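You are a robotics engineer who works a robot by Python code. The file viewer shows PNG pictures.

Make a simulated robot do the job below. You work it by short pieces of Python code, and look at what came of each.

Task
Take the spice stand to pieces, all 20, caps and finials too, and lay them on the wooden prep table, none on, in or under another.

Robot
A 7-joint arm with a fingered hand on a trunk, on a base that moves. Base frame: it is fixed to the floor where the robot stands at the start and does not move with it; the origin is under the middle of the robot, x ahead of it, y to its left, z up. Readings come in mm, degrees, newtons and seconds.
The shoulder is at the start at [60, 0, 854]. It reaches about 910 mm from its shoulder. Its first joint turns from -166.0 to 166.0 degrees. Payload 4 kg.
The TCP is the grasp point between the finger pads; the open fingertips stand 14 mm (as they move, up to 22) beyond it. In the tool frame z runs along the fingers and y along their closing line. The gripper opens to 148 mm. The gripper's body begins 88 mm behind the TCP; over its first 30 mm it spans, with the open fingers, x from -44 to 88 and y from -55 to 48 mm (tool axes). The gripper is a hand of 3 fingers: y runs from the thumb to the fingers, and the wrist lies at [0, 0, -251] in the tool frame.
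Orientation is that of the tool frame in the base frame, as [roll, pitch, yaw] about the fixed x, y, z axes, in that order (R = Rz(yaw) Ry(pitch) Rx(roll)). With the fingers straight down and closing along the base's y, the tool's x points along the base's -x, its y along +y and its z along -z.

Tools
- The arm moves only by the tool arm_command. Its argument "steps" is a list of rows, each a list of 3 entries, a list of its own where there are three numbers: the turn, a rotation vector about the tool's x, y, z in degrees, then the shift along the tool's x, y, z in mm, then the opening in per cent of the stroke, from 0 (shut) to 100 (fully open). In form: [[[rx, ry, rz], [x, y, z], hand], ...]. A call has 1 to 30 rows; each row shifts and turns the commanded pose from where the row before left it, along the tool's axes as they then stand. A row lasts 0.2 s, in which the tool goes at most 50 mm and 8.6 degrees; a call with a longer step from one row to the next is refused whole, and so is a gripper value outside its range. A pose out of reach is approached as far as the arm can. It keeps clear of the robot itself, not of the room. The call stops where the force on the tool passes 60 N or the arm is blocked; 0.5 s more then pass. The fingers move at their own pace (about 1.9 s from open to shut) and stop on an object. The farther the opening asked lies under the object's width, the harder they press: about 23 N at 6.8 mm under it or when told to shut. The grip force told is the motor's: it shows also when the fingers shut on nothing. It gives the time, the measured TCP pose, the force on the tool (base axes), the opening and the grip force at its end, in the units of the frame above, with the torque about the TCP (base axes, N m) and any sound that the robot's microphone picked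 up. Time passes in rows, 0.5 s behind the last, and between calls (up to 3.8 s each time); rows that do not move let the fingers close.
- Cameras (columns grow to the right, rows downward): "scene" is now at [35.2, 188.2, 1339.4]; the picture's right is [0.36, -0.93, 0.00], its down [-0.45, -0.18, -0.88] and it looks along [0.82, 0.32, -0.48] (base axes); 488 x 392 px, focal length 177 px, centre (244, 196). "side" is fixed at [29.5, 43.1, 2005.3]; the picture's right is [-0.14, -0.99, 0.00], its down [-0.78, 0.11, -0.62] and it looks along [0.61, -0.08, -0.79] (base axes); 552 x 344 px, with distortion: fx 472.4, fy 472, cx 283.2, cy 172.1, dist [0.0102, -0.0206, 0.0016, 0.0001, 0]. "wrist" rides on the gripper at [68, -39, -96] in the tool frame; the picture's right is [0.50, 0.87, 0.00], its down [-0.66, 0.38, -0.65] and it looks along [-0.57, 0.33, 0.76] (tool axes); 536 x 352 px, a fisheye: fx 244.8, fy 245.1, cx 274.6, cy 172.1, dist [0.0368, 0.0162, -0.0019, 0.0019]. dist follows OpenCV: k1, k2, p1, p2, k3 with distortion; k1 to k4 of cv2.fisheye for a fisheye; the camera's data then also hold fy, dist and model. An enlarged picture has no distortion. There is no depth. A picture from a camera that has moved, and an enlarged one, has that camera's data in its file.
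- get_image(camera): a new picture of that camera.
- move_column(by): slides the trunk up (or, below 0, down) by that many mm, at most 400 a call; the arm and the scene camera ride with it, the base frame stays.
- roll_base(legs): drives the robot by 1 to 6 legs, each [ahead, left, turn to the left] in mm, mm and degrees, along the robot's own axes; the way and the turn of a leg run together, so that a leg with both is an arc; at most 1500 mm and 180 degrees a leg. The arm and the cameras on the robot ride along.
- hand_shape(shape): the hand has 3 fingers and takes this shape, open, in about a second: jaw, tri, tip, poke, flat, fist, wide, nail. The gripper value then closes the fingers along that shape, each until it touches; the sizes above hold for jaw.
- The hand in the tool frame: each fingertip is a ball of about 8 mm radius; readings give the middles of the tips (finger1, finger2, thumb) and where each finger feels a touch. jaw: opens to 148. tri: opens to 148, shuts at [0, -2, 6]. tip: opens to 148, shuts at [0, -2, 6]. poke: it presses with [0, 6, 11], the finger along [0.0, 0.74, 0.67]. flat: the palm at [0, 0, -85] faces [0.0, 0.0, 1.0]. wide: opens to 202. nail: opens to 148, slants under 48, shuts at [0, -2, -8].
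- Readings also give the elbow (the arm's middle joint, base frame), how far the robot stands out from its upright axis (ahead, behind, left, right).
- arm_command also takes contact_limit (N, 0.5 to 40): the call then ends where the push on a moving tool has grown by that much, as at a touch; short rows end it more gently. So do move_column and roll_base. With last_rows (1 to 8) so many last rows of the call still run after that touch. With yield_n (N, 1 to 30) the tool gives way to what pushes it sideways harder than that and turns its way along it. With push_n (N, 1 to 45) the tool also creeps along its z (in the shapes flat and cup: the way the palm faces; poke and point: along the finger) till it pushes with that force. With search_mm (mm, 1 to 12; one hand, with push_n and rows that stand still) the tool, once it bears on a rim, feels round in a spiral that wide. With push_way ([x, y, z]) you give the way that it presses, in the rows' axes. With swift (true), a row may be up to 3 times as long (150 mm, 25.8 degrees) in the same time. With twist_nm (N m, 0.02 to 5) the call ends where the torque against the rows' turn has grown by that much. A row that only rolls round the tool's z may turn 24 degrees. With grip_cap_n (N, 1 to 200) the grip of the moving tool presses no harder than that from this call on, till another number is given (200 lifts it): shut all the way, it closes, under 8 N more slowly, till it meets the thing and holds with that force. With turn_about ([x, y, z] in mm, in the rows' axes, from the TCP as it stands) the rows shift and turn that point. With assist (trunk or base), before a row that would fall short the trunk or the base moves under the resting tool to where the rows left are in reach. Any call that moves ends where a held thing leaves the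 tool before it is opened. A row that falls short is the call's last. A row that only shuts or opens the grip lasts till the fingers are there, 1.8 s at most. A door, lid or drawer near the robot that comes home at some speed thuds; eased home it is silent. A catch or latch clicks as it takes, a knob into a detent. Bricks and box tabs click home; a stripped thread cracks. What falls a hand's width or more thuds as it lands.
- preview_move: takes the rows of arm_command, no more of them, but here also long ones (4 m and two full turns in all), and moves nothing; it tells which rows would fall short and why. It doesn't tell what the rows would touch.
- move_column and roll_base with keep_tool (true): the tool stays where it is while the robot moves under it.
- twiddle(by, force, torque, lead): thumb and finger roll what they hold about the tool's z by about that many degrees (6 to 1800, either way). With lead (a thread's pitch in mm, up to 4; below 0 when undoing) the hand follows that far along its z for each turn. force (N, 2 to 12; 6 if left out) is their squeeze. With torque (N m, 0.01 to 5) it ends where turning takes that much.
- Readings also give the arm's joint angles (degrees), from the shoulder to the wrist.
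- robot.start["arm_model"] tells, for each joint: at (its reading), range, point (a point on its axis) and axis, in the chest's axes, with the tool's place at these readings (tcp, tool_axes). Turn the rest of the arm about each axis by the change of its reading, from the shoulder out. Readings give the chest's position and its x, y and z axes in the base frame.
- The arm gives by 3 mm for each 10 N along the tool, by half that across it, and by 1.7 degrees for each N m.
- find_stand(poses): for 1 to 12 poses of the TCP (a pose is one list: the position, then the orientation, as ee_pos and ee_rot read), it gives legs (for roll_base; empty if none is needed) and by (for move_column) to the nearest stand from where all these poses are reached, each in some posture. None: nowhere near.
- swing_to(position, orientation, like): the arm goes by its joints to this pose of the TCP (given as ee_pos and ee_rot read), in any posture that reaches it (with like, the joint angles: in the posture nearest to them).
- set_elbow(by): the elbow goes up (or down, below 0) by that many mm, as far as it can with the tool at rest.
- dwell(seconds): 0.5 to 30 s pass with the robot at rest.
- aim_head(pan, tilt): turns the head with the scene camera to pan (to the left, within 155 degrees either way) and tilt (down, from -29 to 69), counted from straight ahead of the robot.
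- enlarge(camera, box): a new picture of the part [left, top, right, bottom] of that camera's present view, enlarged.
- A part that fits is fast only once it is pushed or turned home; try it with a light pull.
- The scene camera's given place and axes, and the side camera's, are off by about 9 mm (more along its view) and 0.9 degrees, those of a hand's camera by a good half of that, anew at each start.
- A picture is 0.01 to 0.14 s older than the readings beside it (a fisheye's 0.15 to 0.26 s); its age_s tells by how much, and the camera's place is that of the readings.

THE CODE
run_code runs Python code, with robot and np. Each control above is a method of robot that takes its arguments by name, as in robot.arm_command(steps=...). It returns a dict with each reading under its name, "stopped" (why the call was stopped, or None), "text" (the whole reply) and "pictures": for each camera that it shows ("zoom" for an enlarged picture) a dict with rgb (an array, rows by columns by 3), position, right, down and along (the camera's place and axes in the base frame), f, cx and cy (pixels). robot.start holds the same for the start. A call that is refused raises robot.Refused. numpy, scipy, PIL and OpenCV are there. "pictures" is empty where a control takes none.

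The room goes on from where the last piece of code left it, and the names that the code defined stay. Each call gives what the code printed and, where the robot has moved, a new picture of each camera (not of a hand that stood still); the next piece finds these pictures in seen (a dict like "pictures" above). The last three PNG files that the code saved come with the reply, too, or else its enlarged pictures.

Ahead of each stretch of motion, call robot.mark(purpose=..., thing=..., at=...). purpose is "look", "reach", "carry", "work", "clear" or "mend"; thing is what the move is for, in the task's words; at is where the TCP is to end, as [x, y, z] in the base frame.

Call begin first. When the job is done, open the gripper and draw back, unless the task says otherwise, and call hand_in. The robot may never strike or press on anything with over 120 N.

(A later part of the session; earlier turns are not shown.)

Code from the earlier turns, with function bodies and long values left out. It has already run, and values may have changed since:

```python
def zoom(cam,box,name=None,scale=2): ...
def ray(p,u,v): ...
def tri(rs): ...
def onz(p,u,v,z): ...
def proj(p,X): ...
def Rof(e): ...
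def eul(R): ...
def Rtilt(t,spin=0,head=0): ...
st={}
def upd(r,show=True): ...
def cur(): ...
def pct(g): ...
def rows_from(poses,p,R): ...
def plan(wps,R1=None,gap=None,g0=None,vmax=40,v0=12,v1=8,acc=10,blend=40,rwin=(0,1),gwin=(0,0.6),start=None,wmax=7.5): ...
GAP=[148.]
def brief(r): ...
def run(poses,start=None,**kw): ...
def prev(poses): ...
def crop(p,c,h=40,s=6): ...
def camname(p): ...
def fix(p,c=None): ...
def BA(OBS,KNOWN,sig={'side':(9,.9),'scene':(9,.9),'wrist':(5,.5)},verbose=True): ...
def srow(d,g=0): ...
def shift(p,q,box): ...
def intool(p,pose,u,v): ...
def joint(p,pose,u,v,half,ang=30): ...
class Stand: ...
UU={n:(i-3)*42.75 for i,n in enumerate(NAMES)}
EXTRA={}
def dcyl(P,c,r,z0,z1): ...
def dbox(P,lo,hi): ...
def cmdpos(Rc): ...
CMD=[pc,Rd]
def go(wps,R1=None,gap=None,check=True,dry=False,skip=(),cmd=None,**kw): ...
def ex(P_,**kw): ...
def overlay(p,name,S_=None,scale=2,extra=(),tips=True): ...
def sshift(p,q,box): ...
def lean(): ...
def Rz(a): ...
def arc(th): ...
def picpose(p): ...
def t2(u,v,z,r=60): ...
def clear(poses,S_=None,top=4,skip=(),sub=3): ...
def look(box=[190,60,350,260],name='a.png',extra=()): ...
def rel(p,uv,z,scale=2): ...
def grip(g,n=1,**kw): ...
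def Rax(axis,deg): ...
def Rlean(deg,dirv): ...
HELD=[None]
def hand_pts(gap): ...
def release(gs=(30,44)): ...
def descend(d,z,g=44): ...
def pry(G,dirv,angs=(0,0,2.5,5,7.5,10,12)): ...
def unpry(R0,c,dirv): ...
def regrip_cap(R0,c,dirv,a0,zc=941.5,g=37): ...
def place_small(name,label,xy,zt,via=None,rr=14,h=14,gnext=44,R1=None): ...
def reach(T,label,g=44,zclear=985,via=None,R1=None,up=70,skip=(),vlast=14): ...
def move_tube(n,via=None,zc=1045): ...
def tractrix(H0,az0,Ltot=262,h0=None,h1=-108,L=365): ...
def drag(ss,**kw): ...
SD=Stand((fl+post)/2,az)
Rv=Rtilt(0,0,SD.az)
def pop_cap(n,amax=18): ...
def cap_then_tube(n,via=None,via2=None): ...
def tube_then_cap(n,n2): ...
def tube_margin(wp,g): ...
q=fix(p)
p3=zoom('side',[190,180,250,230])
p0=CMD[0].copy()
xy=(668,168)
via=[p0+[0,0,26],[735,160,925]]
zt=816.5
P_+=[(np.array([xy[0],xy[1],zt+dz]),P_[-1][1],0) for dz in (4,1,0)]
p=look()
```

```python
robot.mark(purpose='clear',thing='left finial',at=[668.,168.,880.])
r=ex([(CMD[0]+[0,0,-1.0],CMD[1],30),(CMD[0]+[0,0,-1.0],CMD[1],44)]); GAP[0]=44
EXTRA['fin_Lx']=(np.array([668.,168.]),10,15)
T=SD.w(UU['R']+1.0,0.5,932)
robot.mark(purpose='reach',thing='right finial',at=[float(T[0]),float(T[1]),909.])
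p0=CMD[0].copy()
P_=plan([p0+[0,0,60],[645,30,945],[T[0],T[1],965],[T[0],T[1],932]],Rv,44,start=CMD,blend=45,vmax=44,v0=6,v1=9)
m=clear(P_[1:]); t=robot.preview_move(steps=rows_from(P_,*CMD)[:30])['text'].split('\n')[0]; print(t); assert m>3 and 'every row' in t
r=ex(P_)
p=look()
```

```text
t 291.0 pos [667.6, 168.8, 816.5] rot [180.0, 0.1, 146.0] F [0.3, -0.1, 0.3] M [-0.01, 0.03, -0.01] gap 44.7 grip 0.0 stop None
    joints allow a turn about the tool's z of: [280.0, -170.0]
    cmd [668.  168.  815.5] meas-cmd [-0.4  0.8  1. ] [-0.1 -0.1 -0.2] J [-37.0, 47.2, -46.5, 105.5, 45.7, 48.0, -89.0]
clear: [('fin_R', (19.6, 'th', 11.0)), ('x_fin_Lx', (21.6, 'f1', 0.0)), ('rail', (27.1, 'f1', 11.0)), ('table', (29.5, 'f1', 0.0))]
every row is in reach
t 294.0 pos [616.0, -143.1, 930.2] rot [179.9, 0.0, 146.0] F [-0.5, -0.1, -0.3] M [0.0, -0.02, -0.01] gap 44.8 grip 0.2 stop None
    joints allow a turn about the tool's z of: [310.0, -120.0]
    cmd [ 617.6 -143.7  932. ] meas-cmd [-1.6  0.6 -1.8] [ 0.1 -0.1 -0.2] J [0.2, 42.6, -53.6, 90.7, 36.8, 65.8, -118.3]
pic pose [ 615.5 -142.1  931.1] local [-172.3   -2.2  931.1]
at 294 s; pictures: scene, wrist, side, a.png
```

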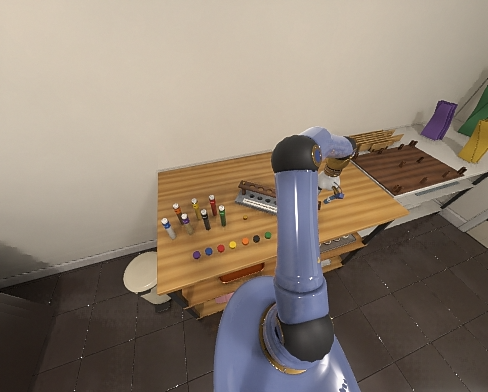

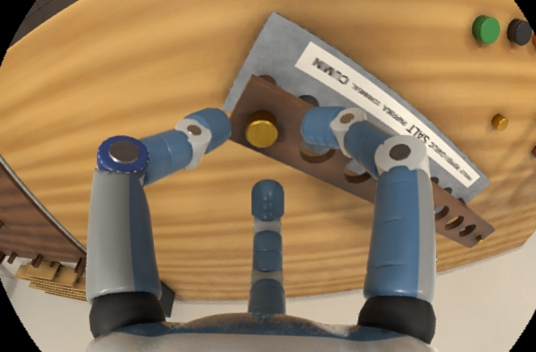

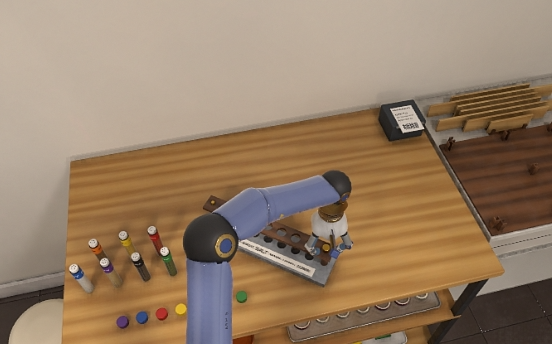

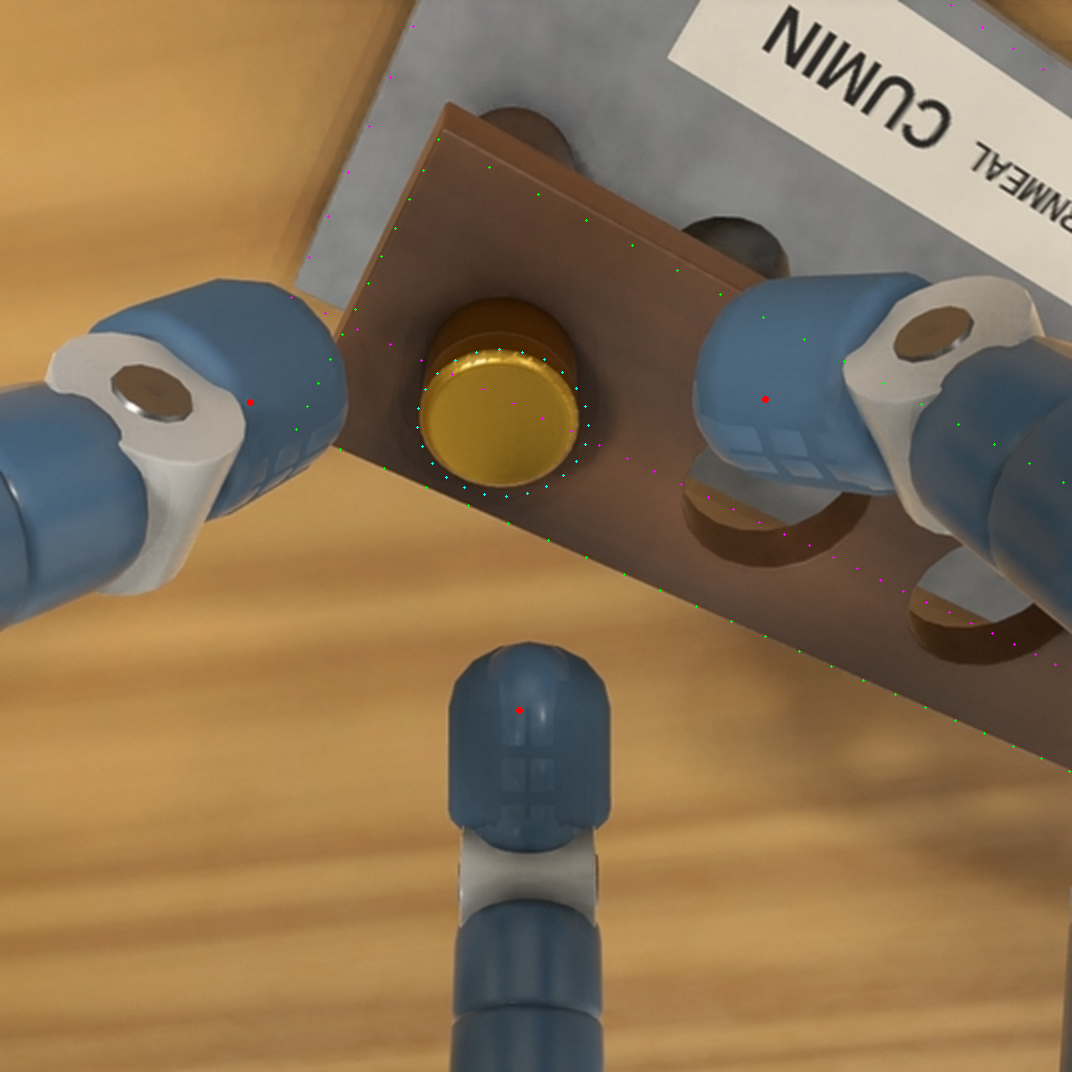

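```python
d=rel(p,(500,418),905.5)
G=descend(d[:2],909.3,36)
r=grip(0,grip_cap_n=200)
robot.mark(purpose='work',thing='right finial',at=[float(G[0]),float(G[1]),920.])
P_=[(G+[0,0,dz],Rv,0) for dz in (2,4.5,7.5,10)]
r=ex(P_)
p=look()
```

```text
thing [ 614.8 -144.4  905.5] [-174.5   -1.5  905.5] rel [ -0.6  -2.3 -25.6]
t 294.9 pos [614.6, -144.5, 908.4] rot [180.0, 0.0, 146.0] F [0.0, -0.3, -0.2] M [0.01, 0.03, -0.05] gap 35.4 grip 0.1 stop None
    joints allow a turn about the tool's z of: [310.0, -120.0]
    cmd [ 617.  -146.   909.3] meas-cmd [-2.4  1.5 -0.9] [ 0.  -0.  -0.2] J [1.3, 44.1, -51.9, 91.8, 38.0, 63.1, -119.3]
t 296.6 pos [614.6, -144.5, 908.1] rot [179.9, 0.1, 146.0] F [0.3, -0.1, -0.5] M [-0.03, -0.01, 0.0] gap 17.4 grip 16.1 stop None
    mean force: [0.1, 0.15, -0.12] | touch: [[8.0, 4.3, 5.3], [-8.5, 4.7, 4.4], [-0.4, -10.3, 4.7]] | joints allow a turn about the tool's z of: [310.0, -120.0]
    tips [[12.7, 6.1, 4.7], [-13.6, 6.8, 4.6], [-0.8, -14.4, 4.8]]
t 297.8 pos [614.2, -144.1, 918.3] rot [179.9, 0.1, 146.0] F [-0.6, 0.3, -0.5] M [0.0, 0.0, 0.02] gap 17.4 grip 16.0 stop None
    touch: [[8.5, 5.2, 5.1], [-8.9, 4.7, 5.4], [-0.1, -11.1, 5.1]] | joints allow a turn about the tool's z of: [310.0, -120.0] | heard: pop
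    cmd [ 617.  -146.   919.3] meas-cmd [-2.8  1.9 -1. ] [ 0.  -0.1 -0.2] J [1.1, 43.1, -52.4, 91.5, 37.1, 64.1, -118.8]
pic pose [ 614.5 -144.4  919.5] local [-174.7   -1.7  919.5]
at 298 s; pictures: scene, wrist, side, a.png
```

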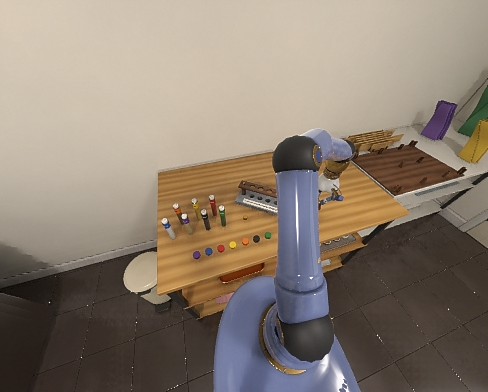

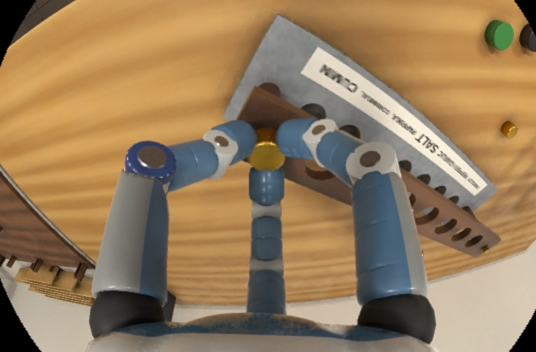

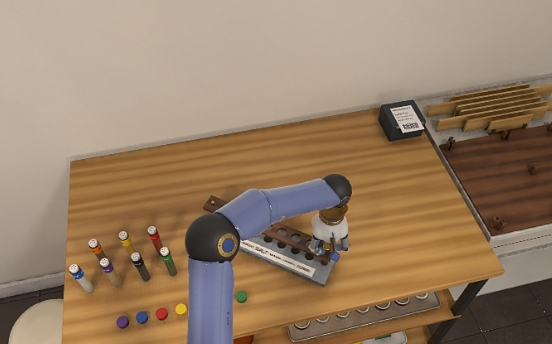

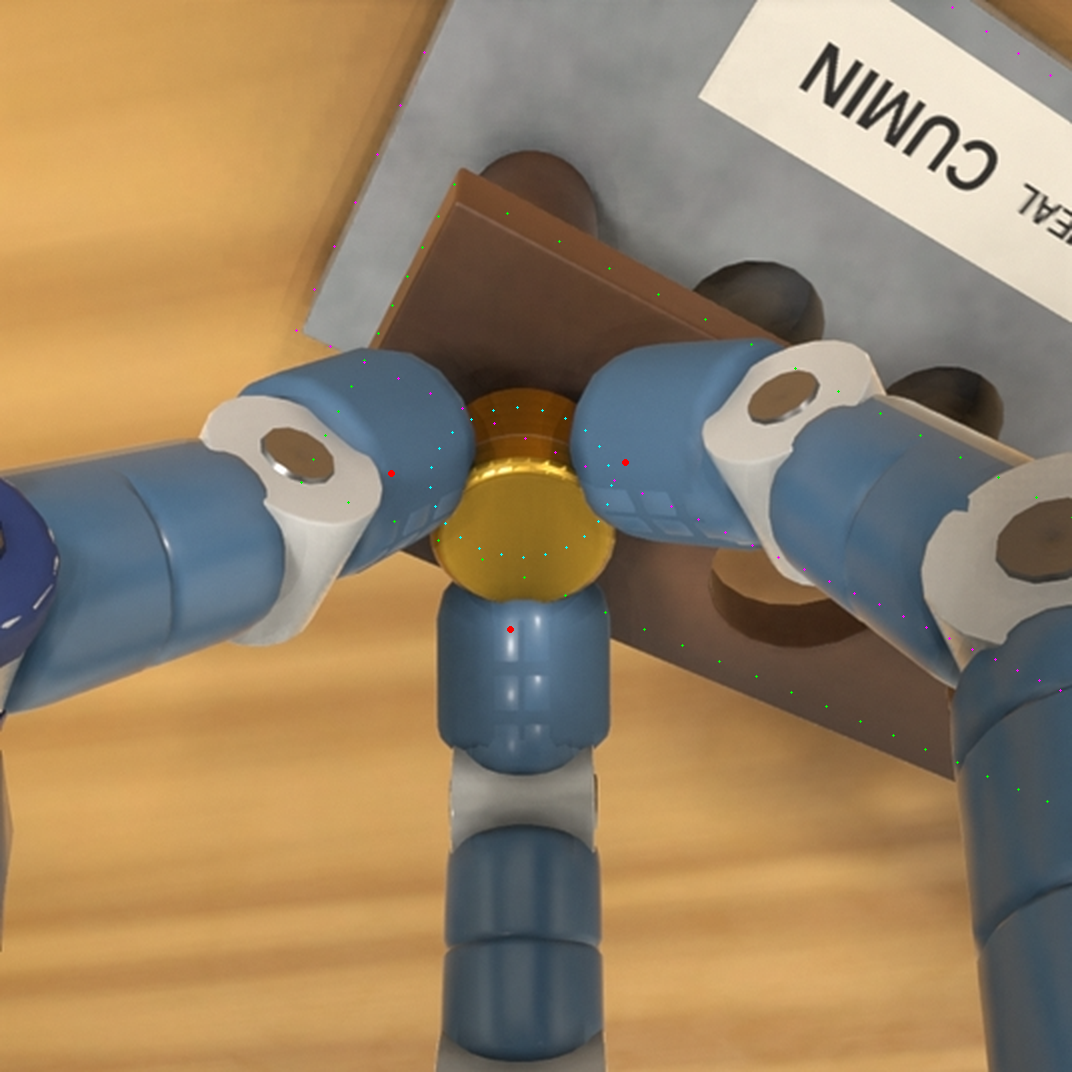

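```python
p2=zoom('wrist',[230,70,310,150],'a.png')
p3=zoom('side',[295,225,355,285]); overlay(p3,'b.png',tips=False)
p4=zoom('scene',[290,180,350,235],'c.png')
```

```text
at 298 s; pictures: a.png, b.png, c.png
```

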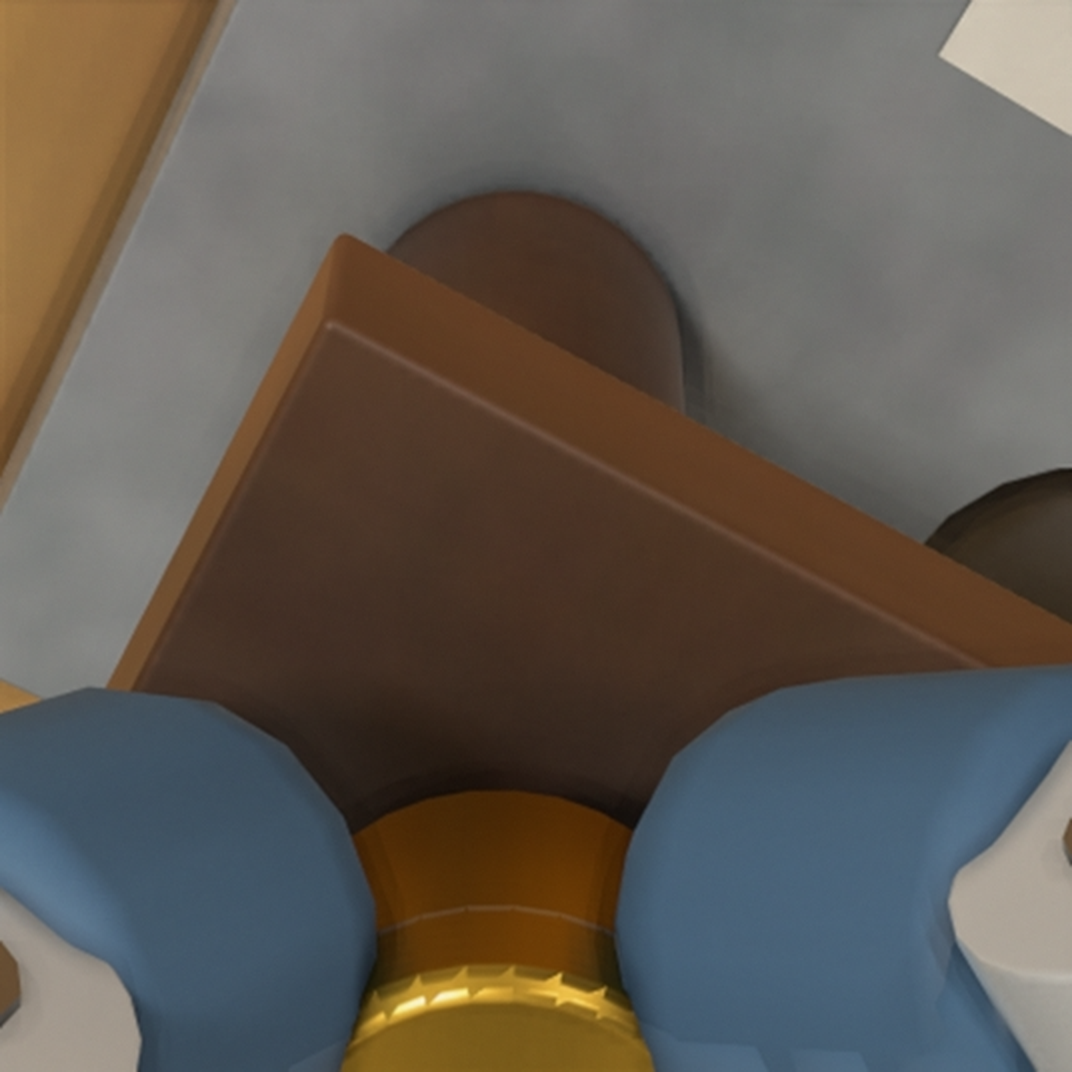

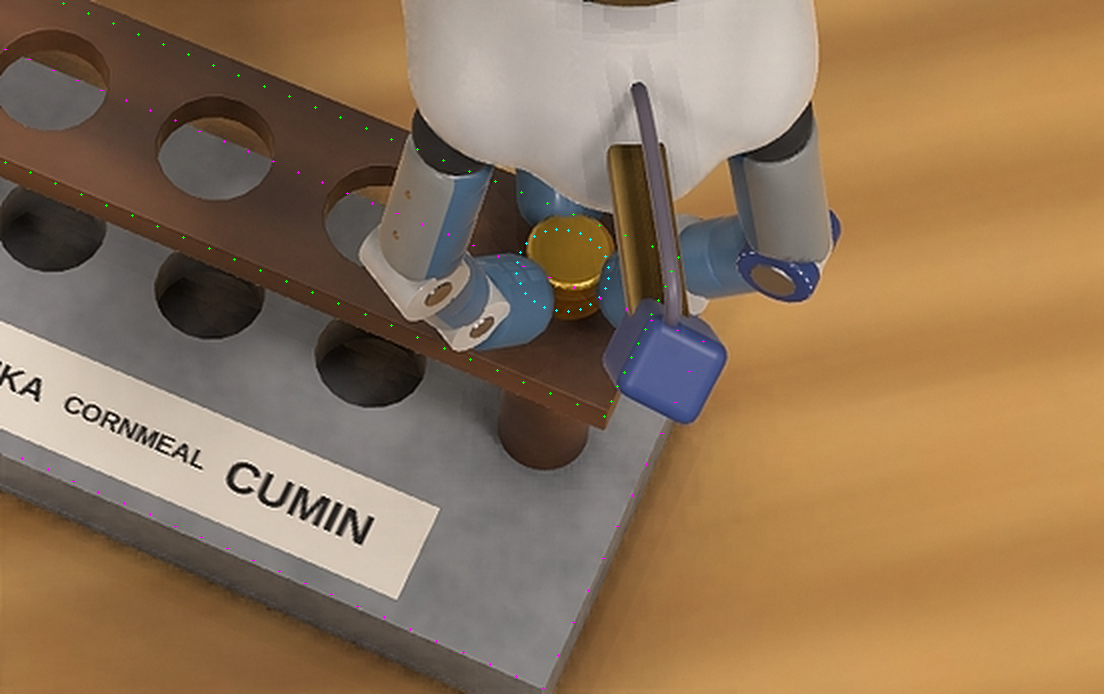

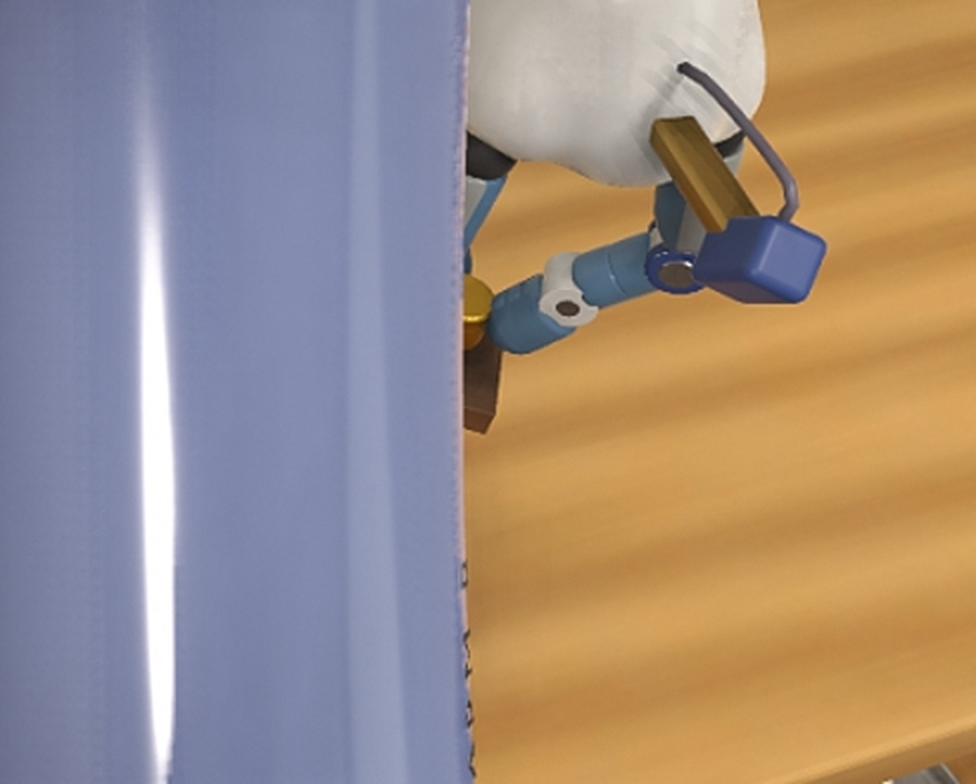

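```python
SD.off.add('fin_R')
p0=CMD[0].copy(); xy=(545,-35); zt=817.0
robot.mark(purpose='carry',thing='right finial',at=[float(xy[0]),float(xy[1]),zt])
P_=plan([p0+[0,0,30],[578,-88,940],[xy[0],xy[1],890],[xy[0],xy[1],zt+9]],None,0,start=CMD,blend=[20,45,45,45],vmax=40,v0=5,v1=7)
P_+=[(np.array([xy[0],xy[1],zt+dz]),P_[-1][1],0) for dz in (4,1,0)]
print([np.round(q[0]) for q in P_]); assert clear(P_[1:],skip=('table',))>4
t=robot.preview_move(steps=rows_from(P_,*CMD)[:30])['text'].split('\n')[0]; assert 'every row' in t
r=ex(P_)
p=look()
```

```text
[array([ 617., -146.,  929.]), array([ 613., -140.,  945.]), array([ 598., -118.,  945.]), array([579., -89., 935.]), array([562., -62., 915.]), array([549., -42., 886.]), array([545., -36., 858.]), array([545., -35., 837.]), array([545., -35., 826.]), array([545., -35., 821.]), array([545., -35., 818.]), array([545., -35., 817.])]
clear: [('base', (27.6, 'f2', 10.0)), ('rail', (37.8, 'f2', 1.3)), ('post_R', (49.9, 'f2', 0.3)), ('x_cap_green', (81.2, 'f1', 10.0))]
t 300.4 pos [544.9, -34.0, 817.6] rot [179.9, 0.0, 146.0] F [-0.4, 0.3, -0.3] M [-0.02, 0.0, 0.02] gap 17.7 grip 16.0 stop None
    touch: [[8.2, 5.7, 5.0], [-9.2, 6.0, 5.9], [-0.1, -9.3, 4.7]] | joints allow a turn about the tool's z of: [320.0, -140.0]
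    cmd [545. -35. 817.] meas-cmd [-0.1  1.   0.6] [ 0.1 -0.1 -0.2] J [-10.3, 37.9, -46.7, 122.6, 45.8, 38.7, -124.4]
pic pose [544.2 -32.7 817.1] local [-120.2 -121.9  817.1]
at 300 s; pictures: scene, wrist, side, a.png
```

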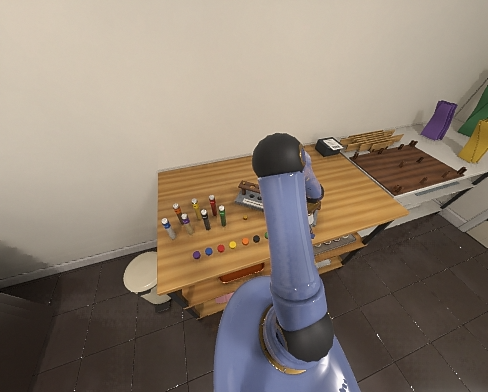

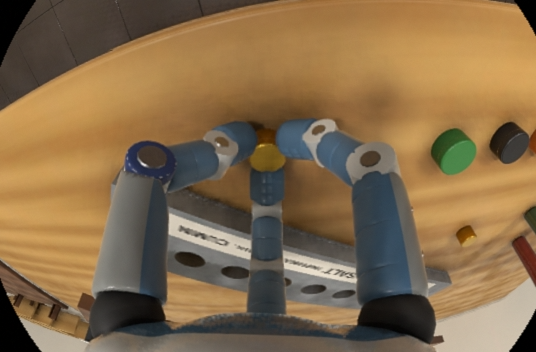

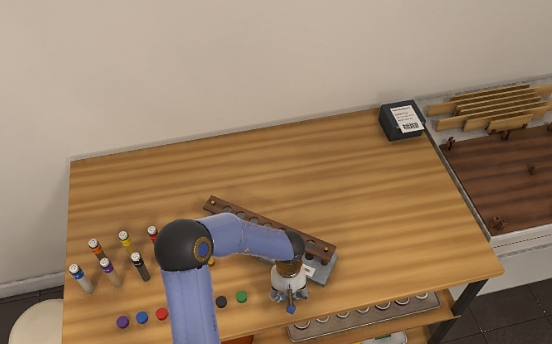

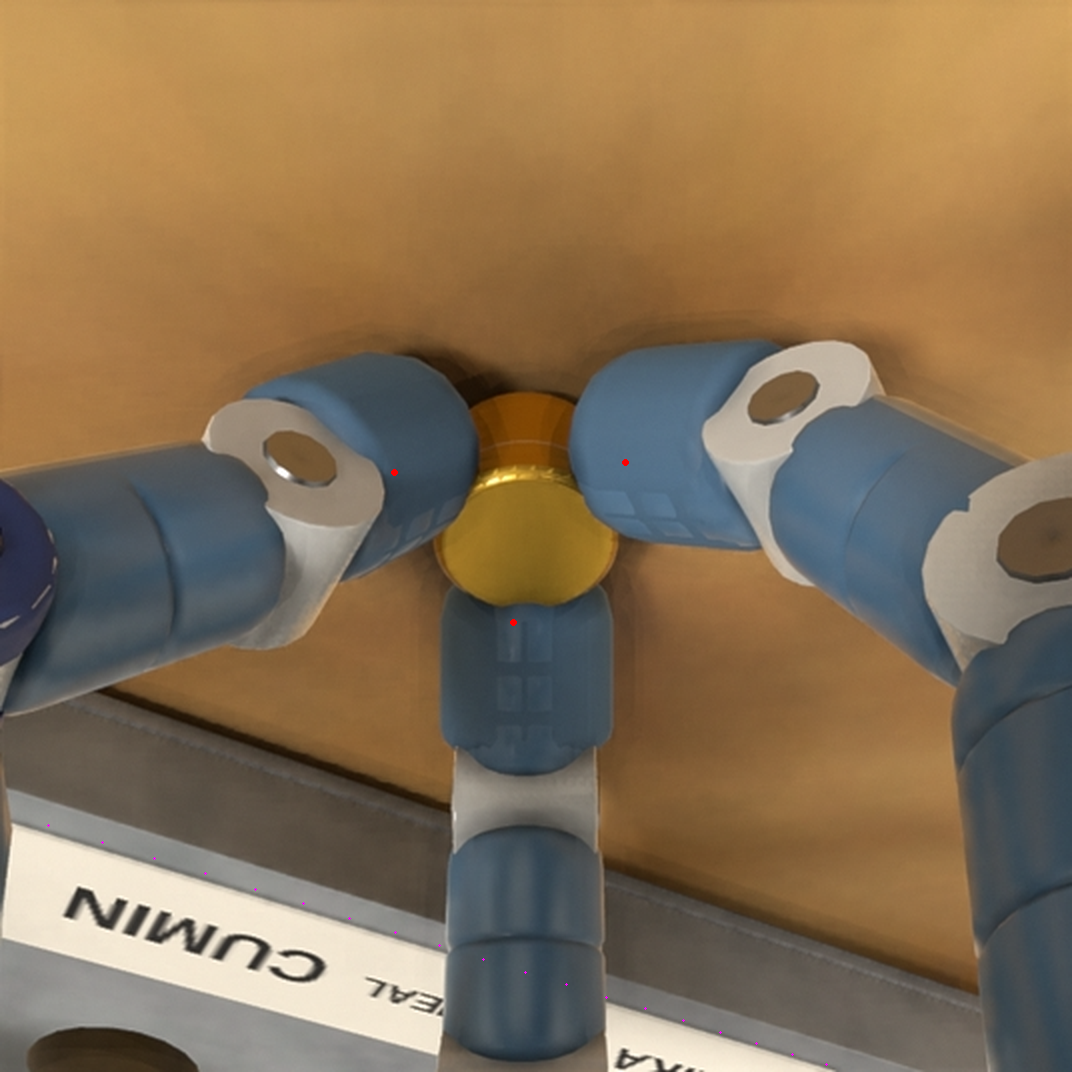

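```python
p3=zoom('side',[190,185,250,235]); overlay(p3,'a.png',tips=False)
p4=zoom('side',[295,225,355,285]); overlay(p4,'b.png',tips=False)
for sg in (-90,90):
    Rr=Rz(sg)@Rv; ty=Rr[:,1]; s=np.sign(ty@SD.ev)
    for (u,v,z) in [(1,0,893),(1,0,930),(1,95,930),(1,95,815),(-30,95,930),(-30,95,815)]:
        X=SD.w(u,v+10.3*s,z)
        P_=plan([X],Rr,70,start=CMD,vmax=400,wmax=400,acc=1e4,v0=400,v1=400)
        t=robot.preview_move(steps=rows_from(P_,*CMD))['text']
        print(sg,(u,v,z),np.round(X),t.split('\n')[0][:150])
```

```text
-90 (1, 0, 893) [721.  -4. 893.] every row is in reach
-90 (1, 0, 930) [721.  -4. 930.] every row is in reach
-90 (1, 95, 930) [801. -57. 930.] every row is in reach
-90 (1, 95, 815) [801. -57. 815.] every row is in reach
-90 (-30, 95, 930) [783. -82. 930.] every row is in reach
-90 (-30, 95, 815) [783. -82. 815.] every row is in reach
90 (1, 0, 893) [704.   7. 893.] every row is in reach
90 (1, 0, 930) [704.   7. 930.] every row is in reach
90 (1, 95, 930) [783. -45. 930.] every row is in reach
90 (1, 95, 815) [783. -45. 815.] every row is in reach
90 (-30, 95, 930) [766. -71. 930.] every row is in reach
90 (-30, 95, 815) [766. -71. 815.] every row is in reach
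at 300 s; pictures: scene, wrist, side, a.png, b.png
```

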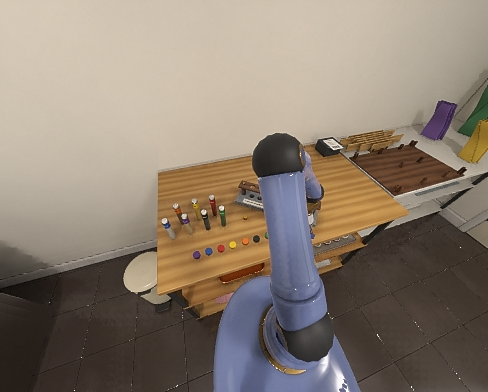

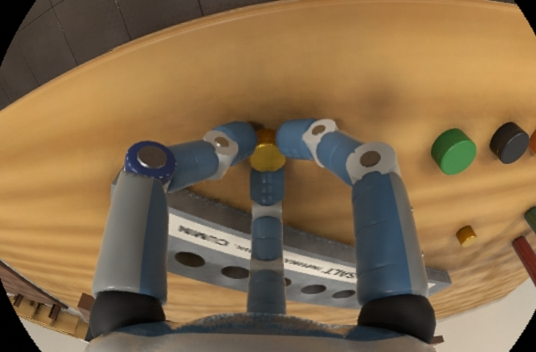

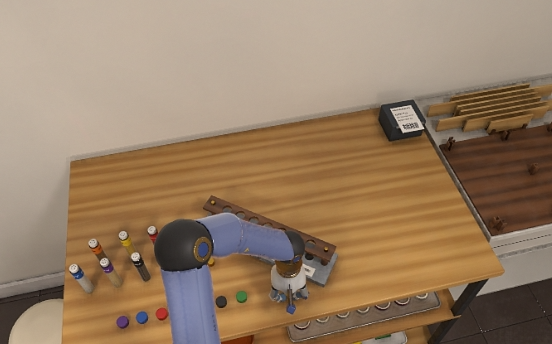

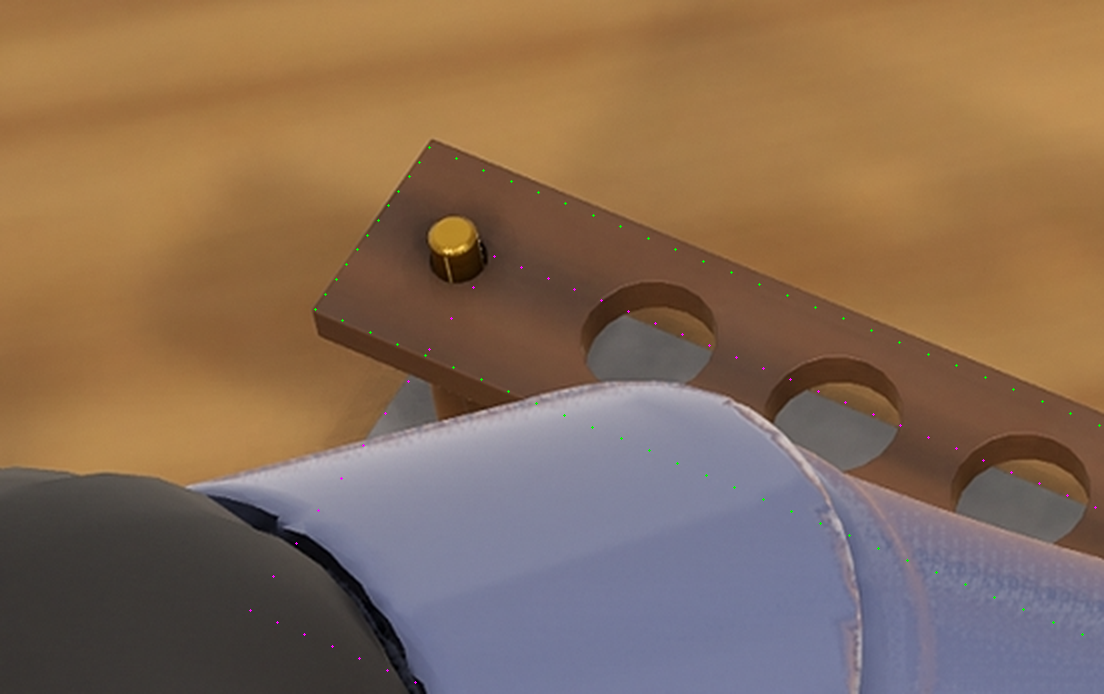

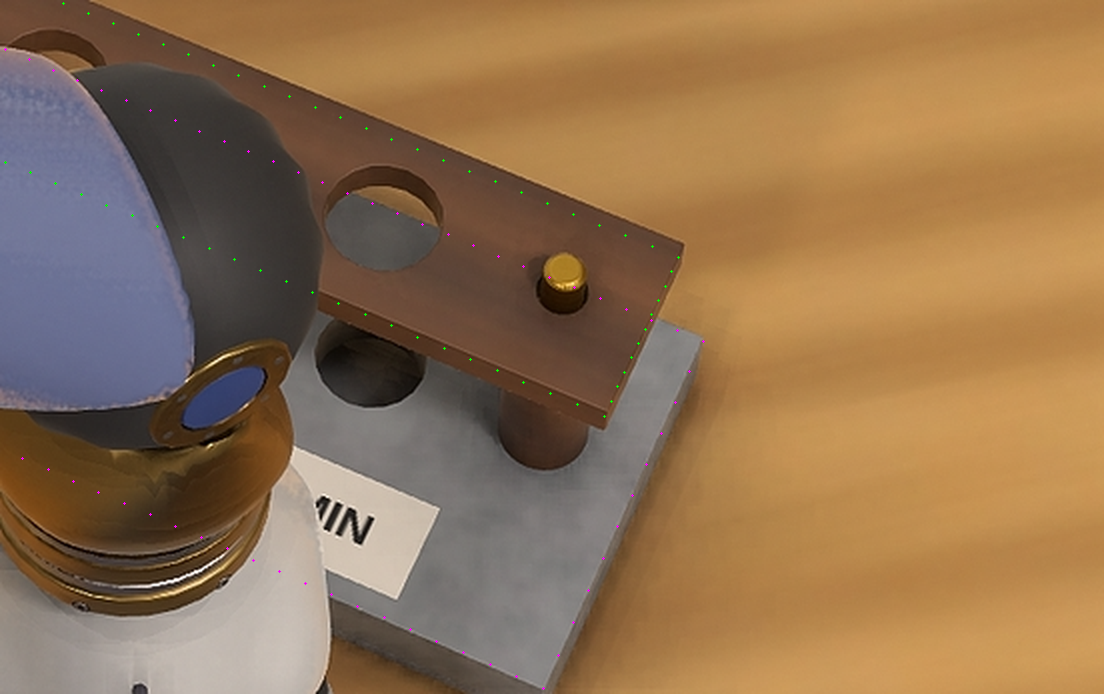

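```python
for j in robot.start['arm_model']['joints'] if isinstance(robot.start['arm_model'],dict) and 'joints' in robot.start['arm_model'] else [robot.start['arm_model']]: print(j)
def pv(seq,g=60,show=2):
    P_=[(np.array(x,float),R,g) for x,R in seq]
    r=robot.preview_move(steps=rows_from(P_,*CMD)); 
    L=r['text'].split('\n'); print(' | '.join(l[:200] for l in L[:show])); return r
Rr=Rz(90)@Rv
def Rlay(az,tilt):
    # thumb on the far side, fingers pointing along az, tilted from straight down
    d=np.array([np.cos(np.radians(az)),np.sin(np.radians(az)),0]); t=np.radians(tilt)
    z=d*np.sin(t)+np.array([0,0,-np.cos(t)]); y=-(d*np.cos(t)+np.array([0,0,np.sin(t)])); return np.array([np.cross(y,z),y,z]).T
print(np.round(Rr.T@Rlay(-33.4,0),2))
r=pv([(SD.w(1,-10,940),Rr),(SD.w(1,85,815),Rr),(SD.w(1,85,930),Rr),(SD.w(-173,0,930),Rr),((670,-270,900),Rlay(-45,50)),((680,-280,828),Rlay(-45,71))],show=8)
r=pv([(SD.w(1,-10,940),Rr),(SD.w(174,0,930),Rr),((900,180,900),Rlay(-5,50)),((950,190,828),Rlay(0,71))],show=8)
```

```text
{'at': [-22.07, 5.74, -50.01, 61.82, 4.82, 114.41, -115.8], 'range': [[-164.0, 164.0], [-84.0, 118.0], [-147.0, 147.0], [2.0, 147.0], [-164.0, 164.0], [-115.0, 115.0], [-172.0, 172.0]], 'point': [[60.0, 0.0, -161.7], [60.0, 0.0, 0.2], [69.3, 3.8, 100.7], [123.3, -4.6, 332.8], [195.9, -36.3, 408.7], [376.2, -123.4, 499.5], [376.2, -123.4, 429.5]], 'axis': [[0.0, 0.0, -1.0], [-0.3757, 0.9267, 0.0], [0.0926, 0.0375, 0.995], [0.465, 0.882, -0.0765], [0.8199, -0.3964, 0.4132], [0.4353, 0.9003, 0.0], [0.0, 0.0, -1.0]], 'slides': [False, False, False, False, False, False, False], 'tcp': [376.2, -123.4, 248.8], 'tool_axes': [[-1.0, 0.0, 0.0], [0.0, 1.0, 0.0], [0.0, 0.0, -1.0]]}
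[[ 1.  0.  0.]
 [-0.  1. -0.]
 [-0.  0.  1.]]
every row is in reach | fingertips at the last pose, as now bent (base frame): [[669.0, -291.0, 819.0], [688.0, -273.0, 819.0], [683.0, -286.0, 839.0]]
every row is in reach | fingertips at the last pose, as now bent (base frame): [[952.0, 176.0, 820.0], [953.0, 202.0, 819.0], [958.0, 188.0, 840.0]]
at 300 s; pictures: scene, wrist, side
```

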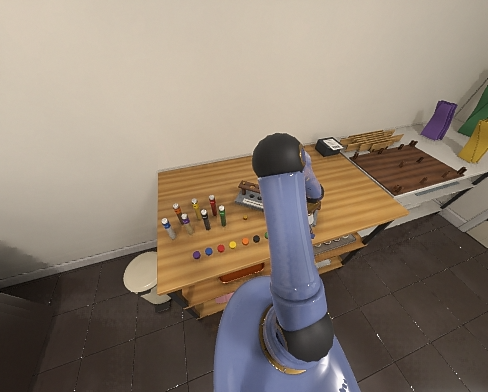

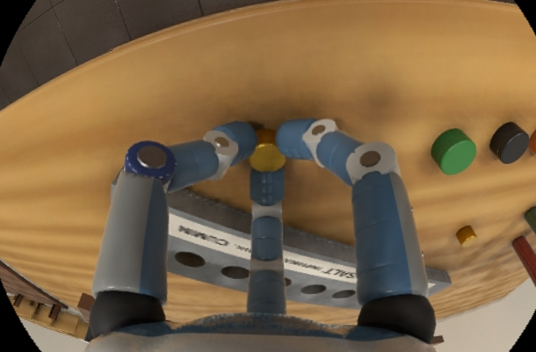

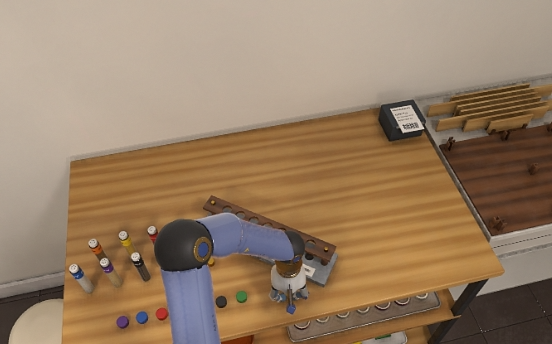

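```python
Rr=Rz(-89.4)@Rv
print(Rr[:,1],SD.ev)
robot.mark(purpose='clear',thing='right finial',at=[545.,-35.,880.])
r=ex([(CMD[0]+[0,0,-1.0],CMD[1],30),(CMD[0]+[0,0,-1.0],CMD[1],44)]); GAP[0]=44
EXTRA['fin_Rx']=(np.array([544.5,-33.5]),10,15)
T=SD.w(0.5,10.3,925)
p0=CMD[0].copy()
P_=plan([p0+[0,0,70],[625,-25,945],[T[0],T[1],960],[T[0],T[1],925]],Rr,92,start=CMD,blend=45,vmax=42,v0=6,v1=9,rwin=(0.08,0.93),gwin=(0.2,1),wmax=8.2)
print(len(P_))
m=clear(P_[1:]); t=robot.preview_move(steps=rows_from(P_,*CMD)[:30])['text'].split('\n')[0]; print(t); assert m>3 and 'every row' in t
robot.mark(purpose='reach',thing='rail',at=[float(T[0]),float(T[1]),894.])
r=ex(P_)
p=look([150,30,390,270])
```

```text
[ 0.8 -0.5  0. ] [ 0.8 -0.6  0. ]
t 301.8 pos [542.7, -33.7, 815.7] rot [179.9, 0.1, 146.0] F [0.8, 0.0, -0.7] M [0.0, -0.02, -0.01] gap 42.6 grip 0.1 stop None
    joints allow a turn about the tool's z of: [320.0, -140.0]
    cmd [545. -35. 816.] meas-cmd [-2.3  1.3 -0.3] [ 0.  -0.1 -0.2] J [-10.1, 38.0, -46.4, 122.7, 45.9, 38.5, -124.5]
14
clear: [('rail', (13.6, 'f2', 3.7)), ('x_fin_Rx', (22.9, 'f1', 0.0)), ('base', (28.0, 'f2', 0.0)), ('table', (31.8, 'f1', 0.0))]
every row is in reach
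t 305.1 pos [720.4, -6.0, 924.5] rot [-179.9, 0.2, 56.6] F [-0.1, 0.2, 0.9] M [-0.02, 0.0, 0.01] gap 91.2 grip 0.0 stop None
    joints allow a turn about the tool's z of: [190.0, -220.0]
    cmd [721.   -4.7 925. ] meas-cmd [-0.6 -1.3 -0.5] [-0.1  0.2 -0.2] J [-21.4, 57.6, -69.6, 81.5, 53.9, 77.8, -16.9]
pic pose [718.4  -7.2 924.8] local [ -3.    9.6 924.8]
at 305 s; pictures: scene, wrist, side, a.png
```

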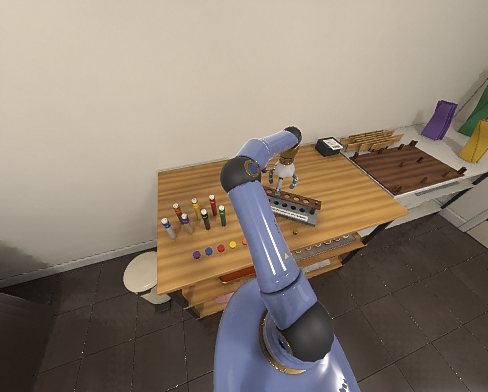

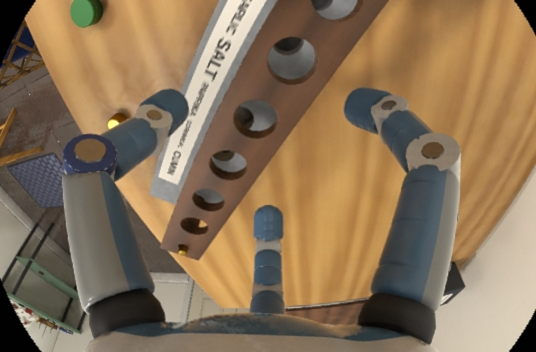

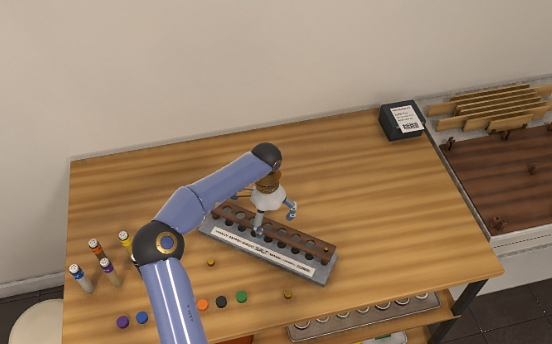

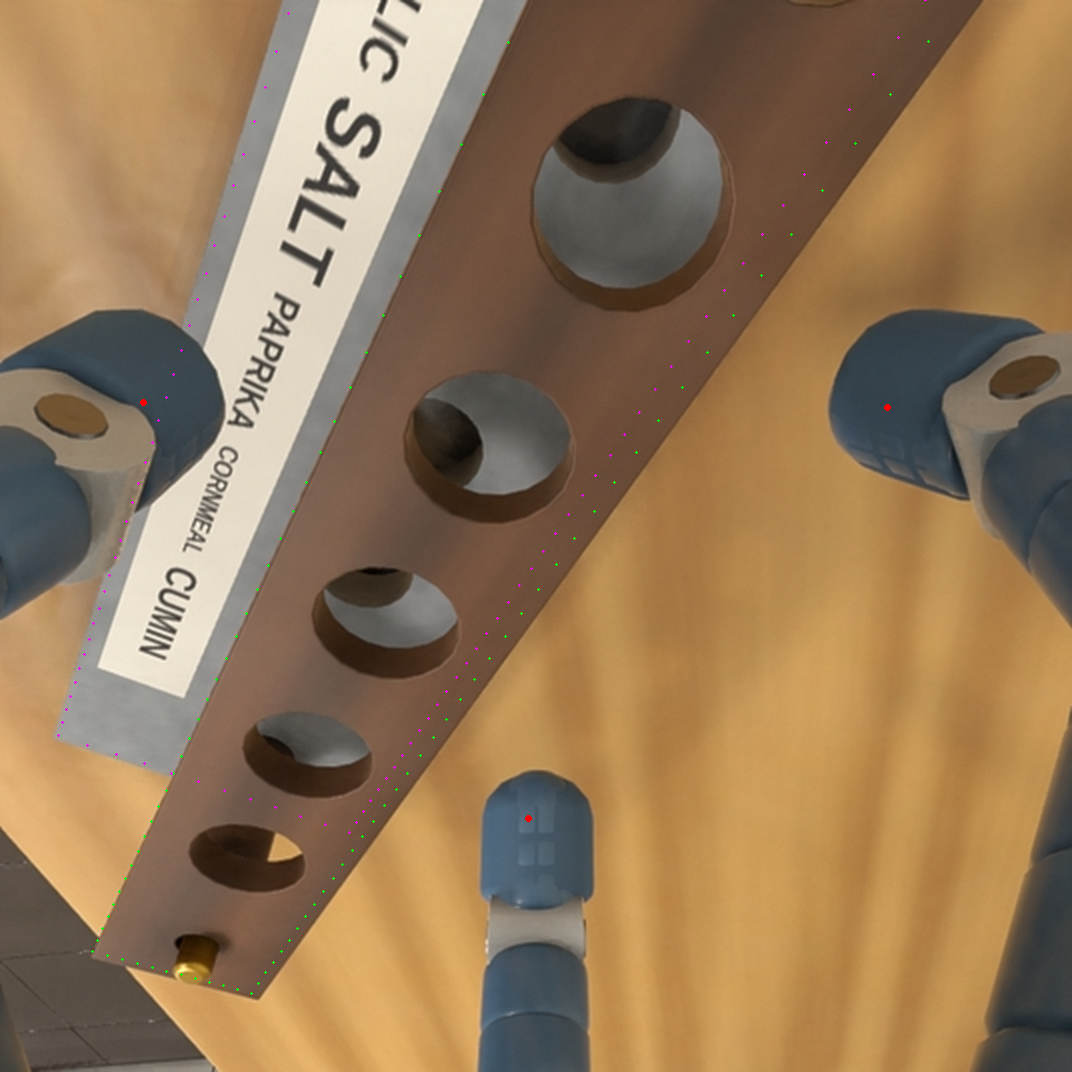

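```python
q=fix(p); print(UU)
for z in (889,891,893):
    H=[SD.l(onz(q,u/2,v/2,z))[:2] for u,v in [(633,204),(489,446),(386,623),(308,754),(247,858)]]
    E=[SD.l(onz(q,u/2,v/2,z))[:2] for u,v in [(527,0),(283,540),(92,957),(981,0),(552,580),(259,1000)]]
    print(z,np.round(H,1).tolist(),np.round(E,1).tolist())
print(SD.l(picpose(p)[0]),SD.l(st['ee_pos']),SD.l(CMD[0]))
```

```text
{'orange': -128.25, 'yellow': -85.5, 'red': -42.75, 'blue': 0.0, 'purple': 42.75, 'black': 87.7, 'green': 130.45, 'R': -173.4, 'L': 173.4}
889 [[41.3, 1.3], [-1.8, 1.2], [-45.5, 1.4], [-88.6, 1.3], [-132.3, 1.4]] [[54.1, -22.5], [-37.0, -22.1], [-199.0, -21.9], [82.0, 25.3], [-20.5, 23.9], [-198.8, 26.0]]
891 [[41.7, 0.9], [-0.8, 0.8], [-43.8, 1.0], [-86.3, 0.9], [-129.3, 1.0]] [[54.3, -22.6], [-35.4, -22.1], [-195.0, -22.0], [81.8, 24.5], [-19.2, 23.2], [-194.9, 25.3]]
893 [[42.1, 0.5], [0.2, 0.4], [-42.2, 0.6], [-84.0, 0.5], [-126.4, 0.6]] [[54.5, -22.6], [-33.9, -22.2], [-191.1, -22.0], [81.6, 23.8], [-17.9, 22.5], [-190.9, 24.5]]
[ -3.    9.6 924.8] [ -3.    9.6 924.8] [  0.5  10.3 925. ]
at 305 s; pictures: none, as the robot has not moved
```

```python
d=2.0*SD.eu+1.4*SD.ev
G=descend(d[:2],893.0,90)
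r=grip(50,grip_cap_n=18)
p=look([150,30,390,270])
```

```text
t 306.0 pos [723.2, -3.6, 891.1] rot [-179.9, 0.3, 56.8] F [1.2, -0.2, 0.8] M [-0.02, -0.01, 0.0] gap 89.7 grip 0.1 stop None
    joints allow a turn about the tool's z of: [190.0, -220.0]
    cmd [723.2  -3.8 893. ] meas-cmd [-0.   0.2 -1.9] [-0.2  0.2 -0. ] J [-20.8, 59.8, -66.9, 82.9, 55.5, 74.2, -17.6]
t 307.3 pos [723.2, -3.8, 891.1] rot [-180.0, 0.3, 56.8] F [0.1, 0.0, -0.3] M [0.0, -0.02, -0.02] gap 55.3 grip 17.9 stop None
    mean force: [0.01, 0.07, 0.31] | touch: [[19.2, 12.9, 2.2], [-18.0, 13.5, 1.9], [-0.2, -34.7, 5.7]] | joints allow a turn about the tool's z of: [190.0, -220.0]
    tips [[18.8, 18.5, 1.5], [-18.4, 18.5, 2.9], [0.0, -40.4, 6.3]]
pic pose [722.3  -5.6 891.8] local [  0.5  11.9 891.8]
at 307 s; pictures: scene, wrist, side, a.png
```

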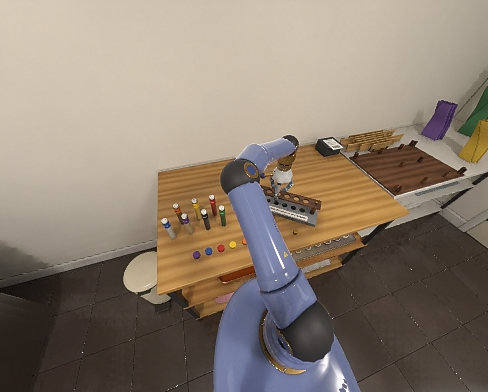

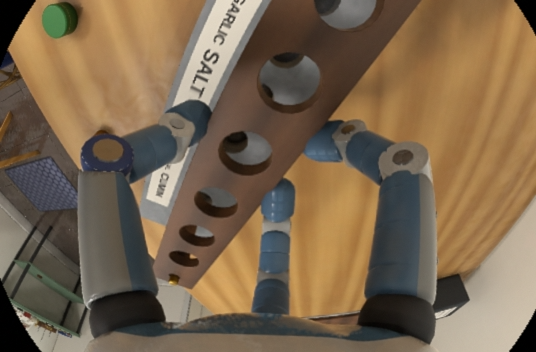

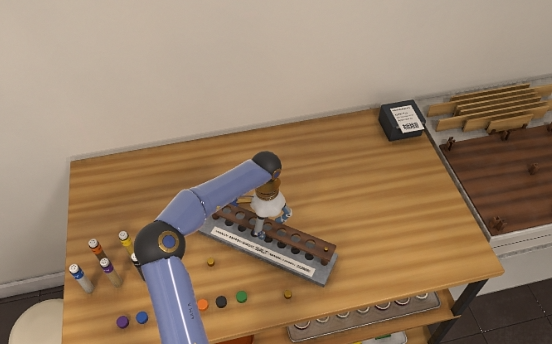

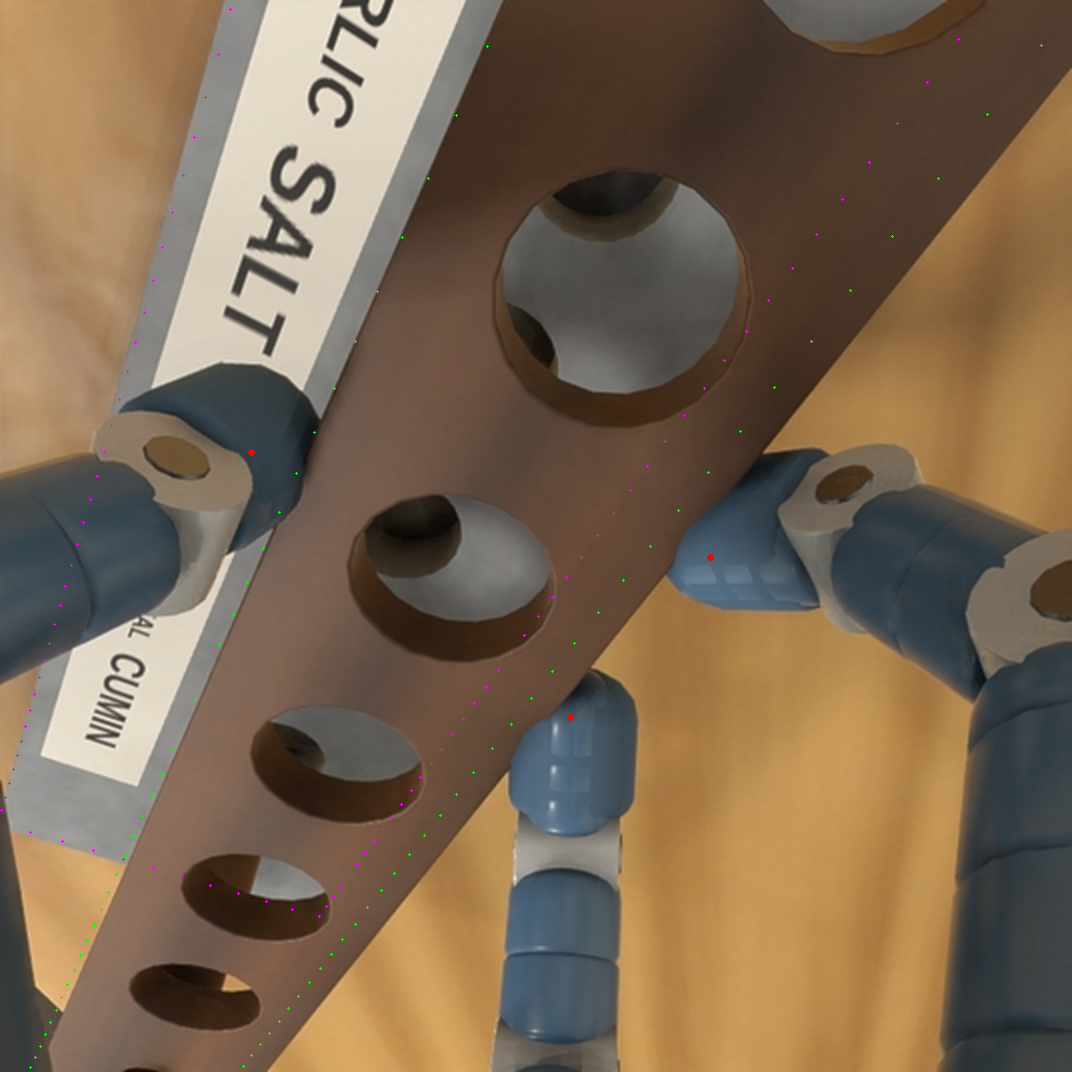

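```python
robot.mark(purpose='work',thing='rail',at=[float(G[0]),float(G[1]),925.])
P_=[(G+[0,0,dz],Rr,50) for dz in (2,5,9,13)]
r=ex(P_)
p3=zoom('side',[190,185,250,235]); overlay(p3,'a.png',tips=False)
p4=zoom('side',[295,225,355,285]); overlay(p4,'b.png',tips=False)
p5=zoom('scene',[230,160,330,240],'c.png')
```

```text
t 308.6 pos [722.0, -4.2, 905.8] rot [-180.0, 0.3, 56.8] F [-0.5, 0.1, -0.4] M [-0.03, -0.01, 0.0] gap 55.3 grip 17.4 stop None
    touch: [[20.3, 10.6, 2.8], [-18.4, 11.1, 3.2], [0.4, -37.0, 6.5]] | joints allow a turn about the tool's z of: [190.0, -220.0]
    cmd [723.2  -3.8 906. ] meas-cmd [-1.2 -0.4 -0.2] [-0.3  0.2 -0. ] J [-21.1, 58.4, -67.6, 82.4, 54.3, 75.3, -17.0]
at 309 s; pictures: scene, wrist, side, a.png, b.png, c.png
```

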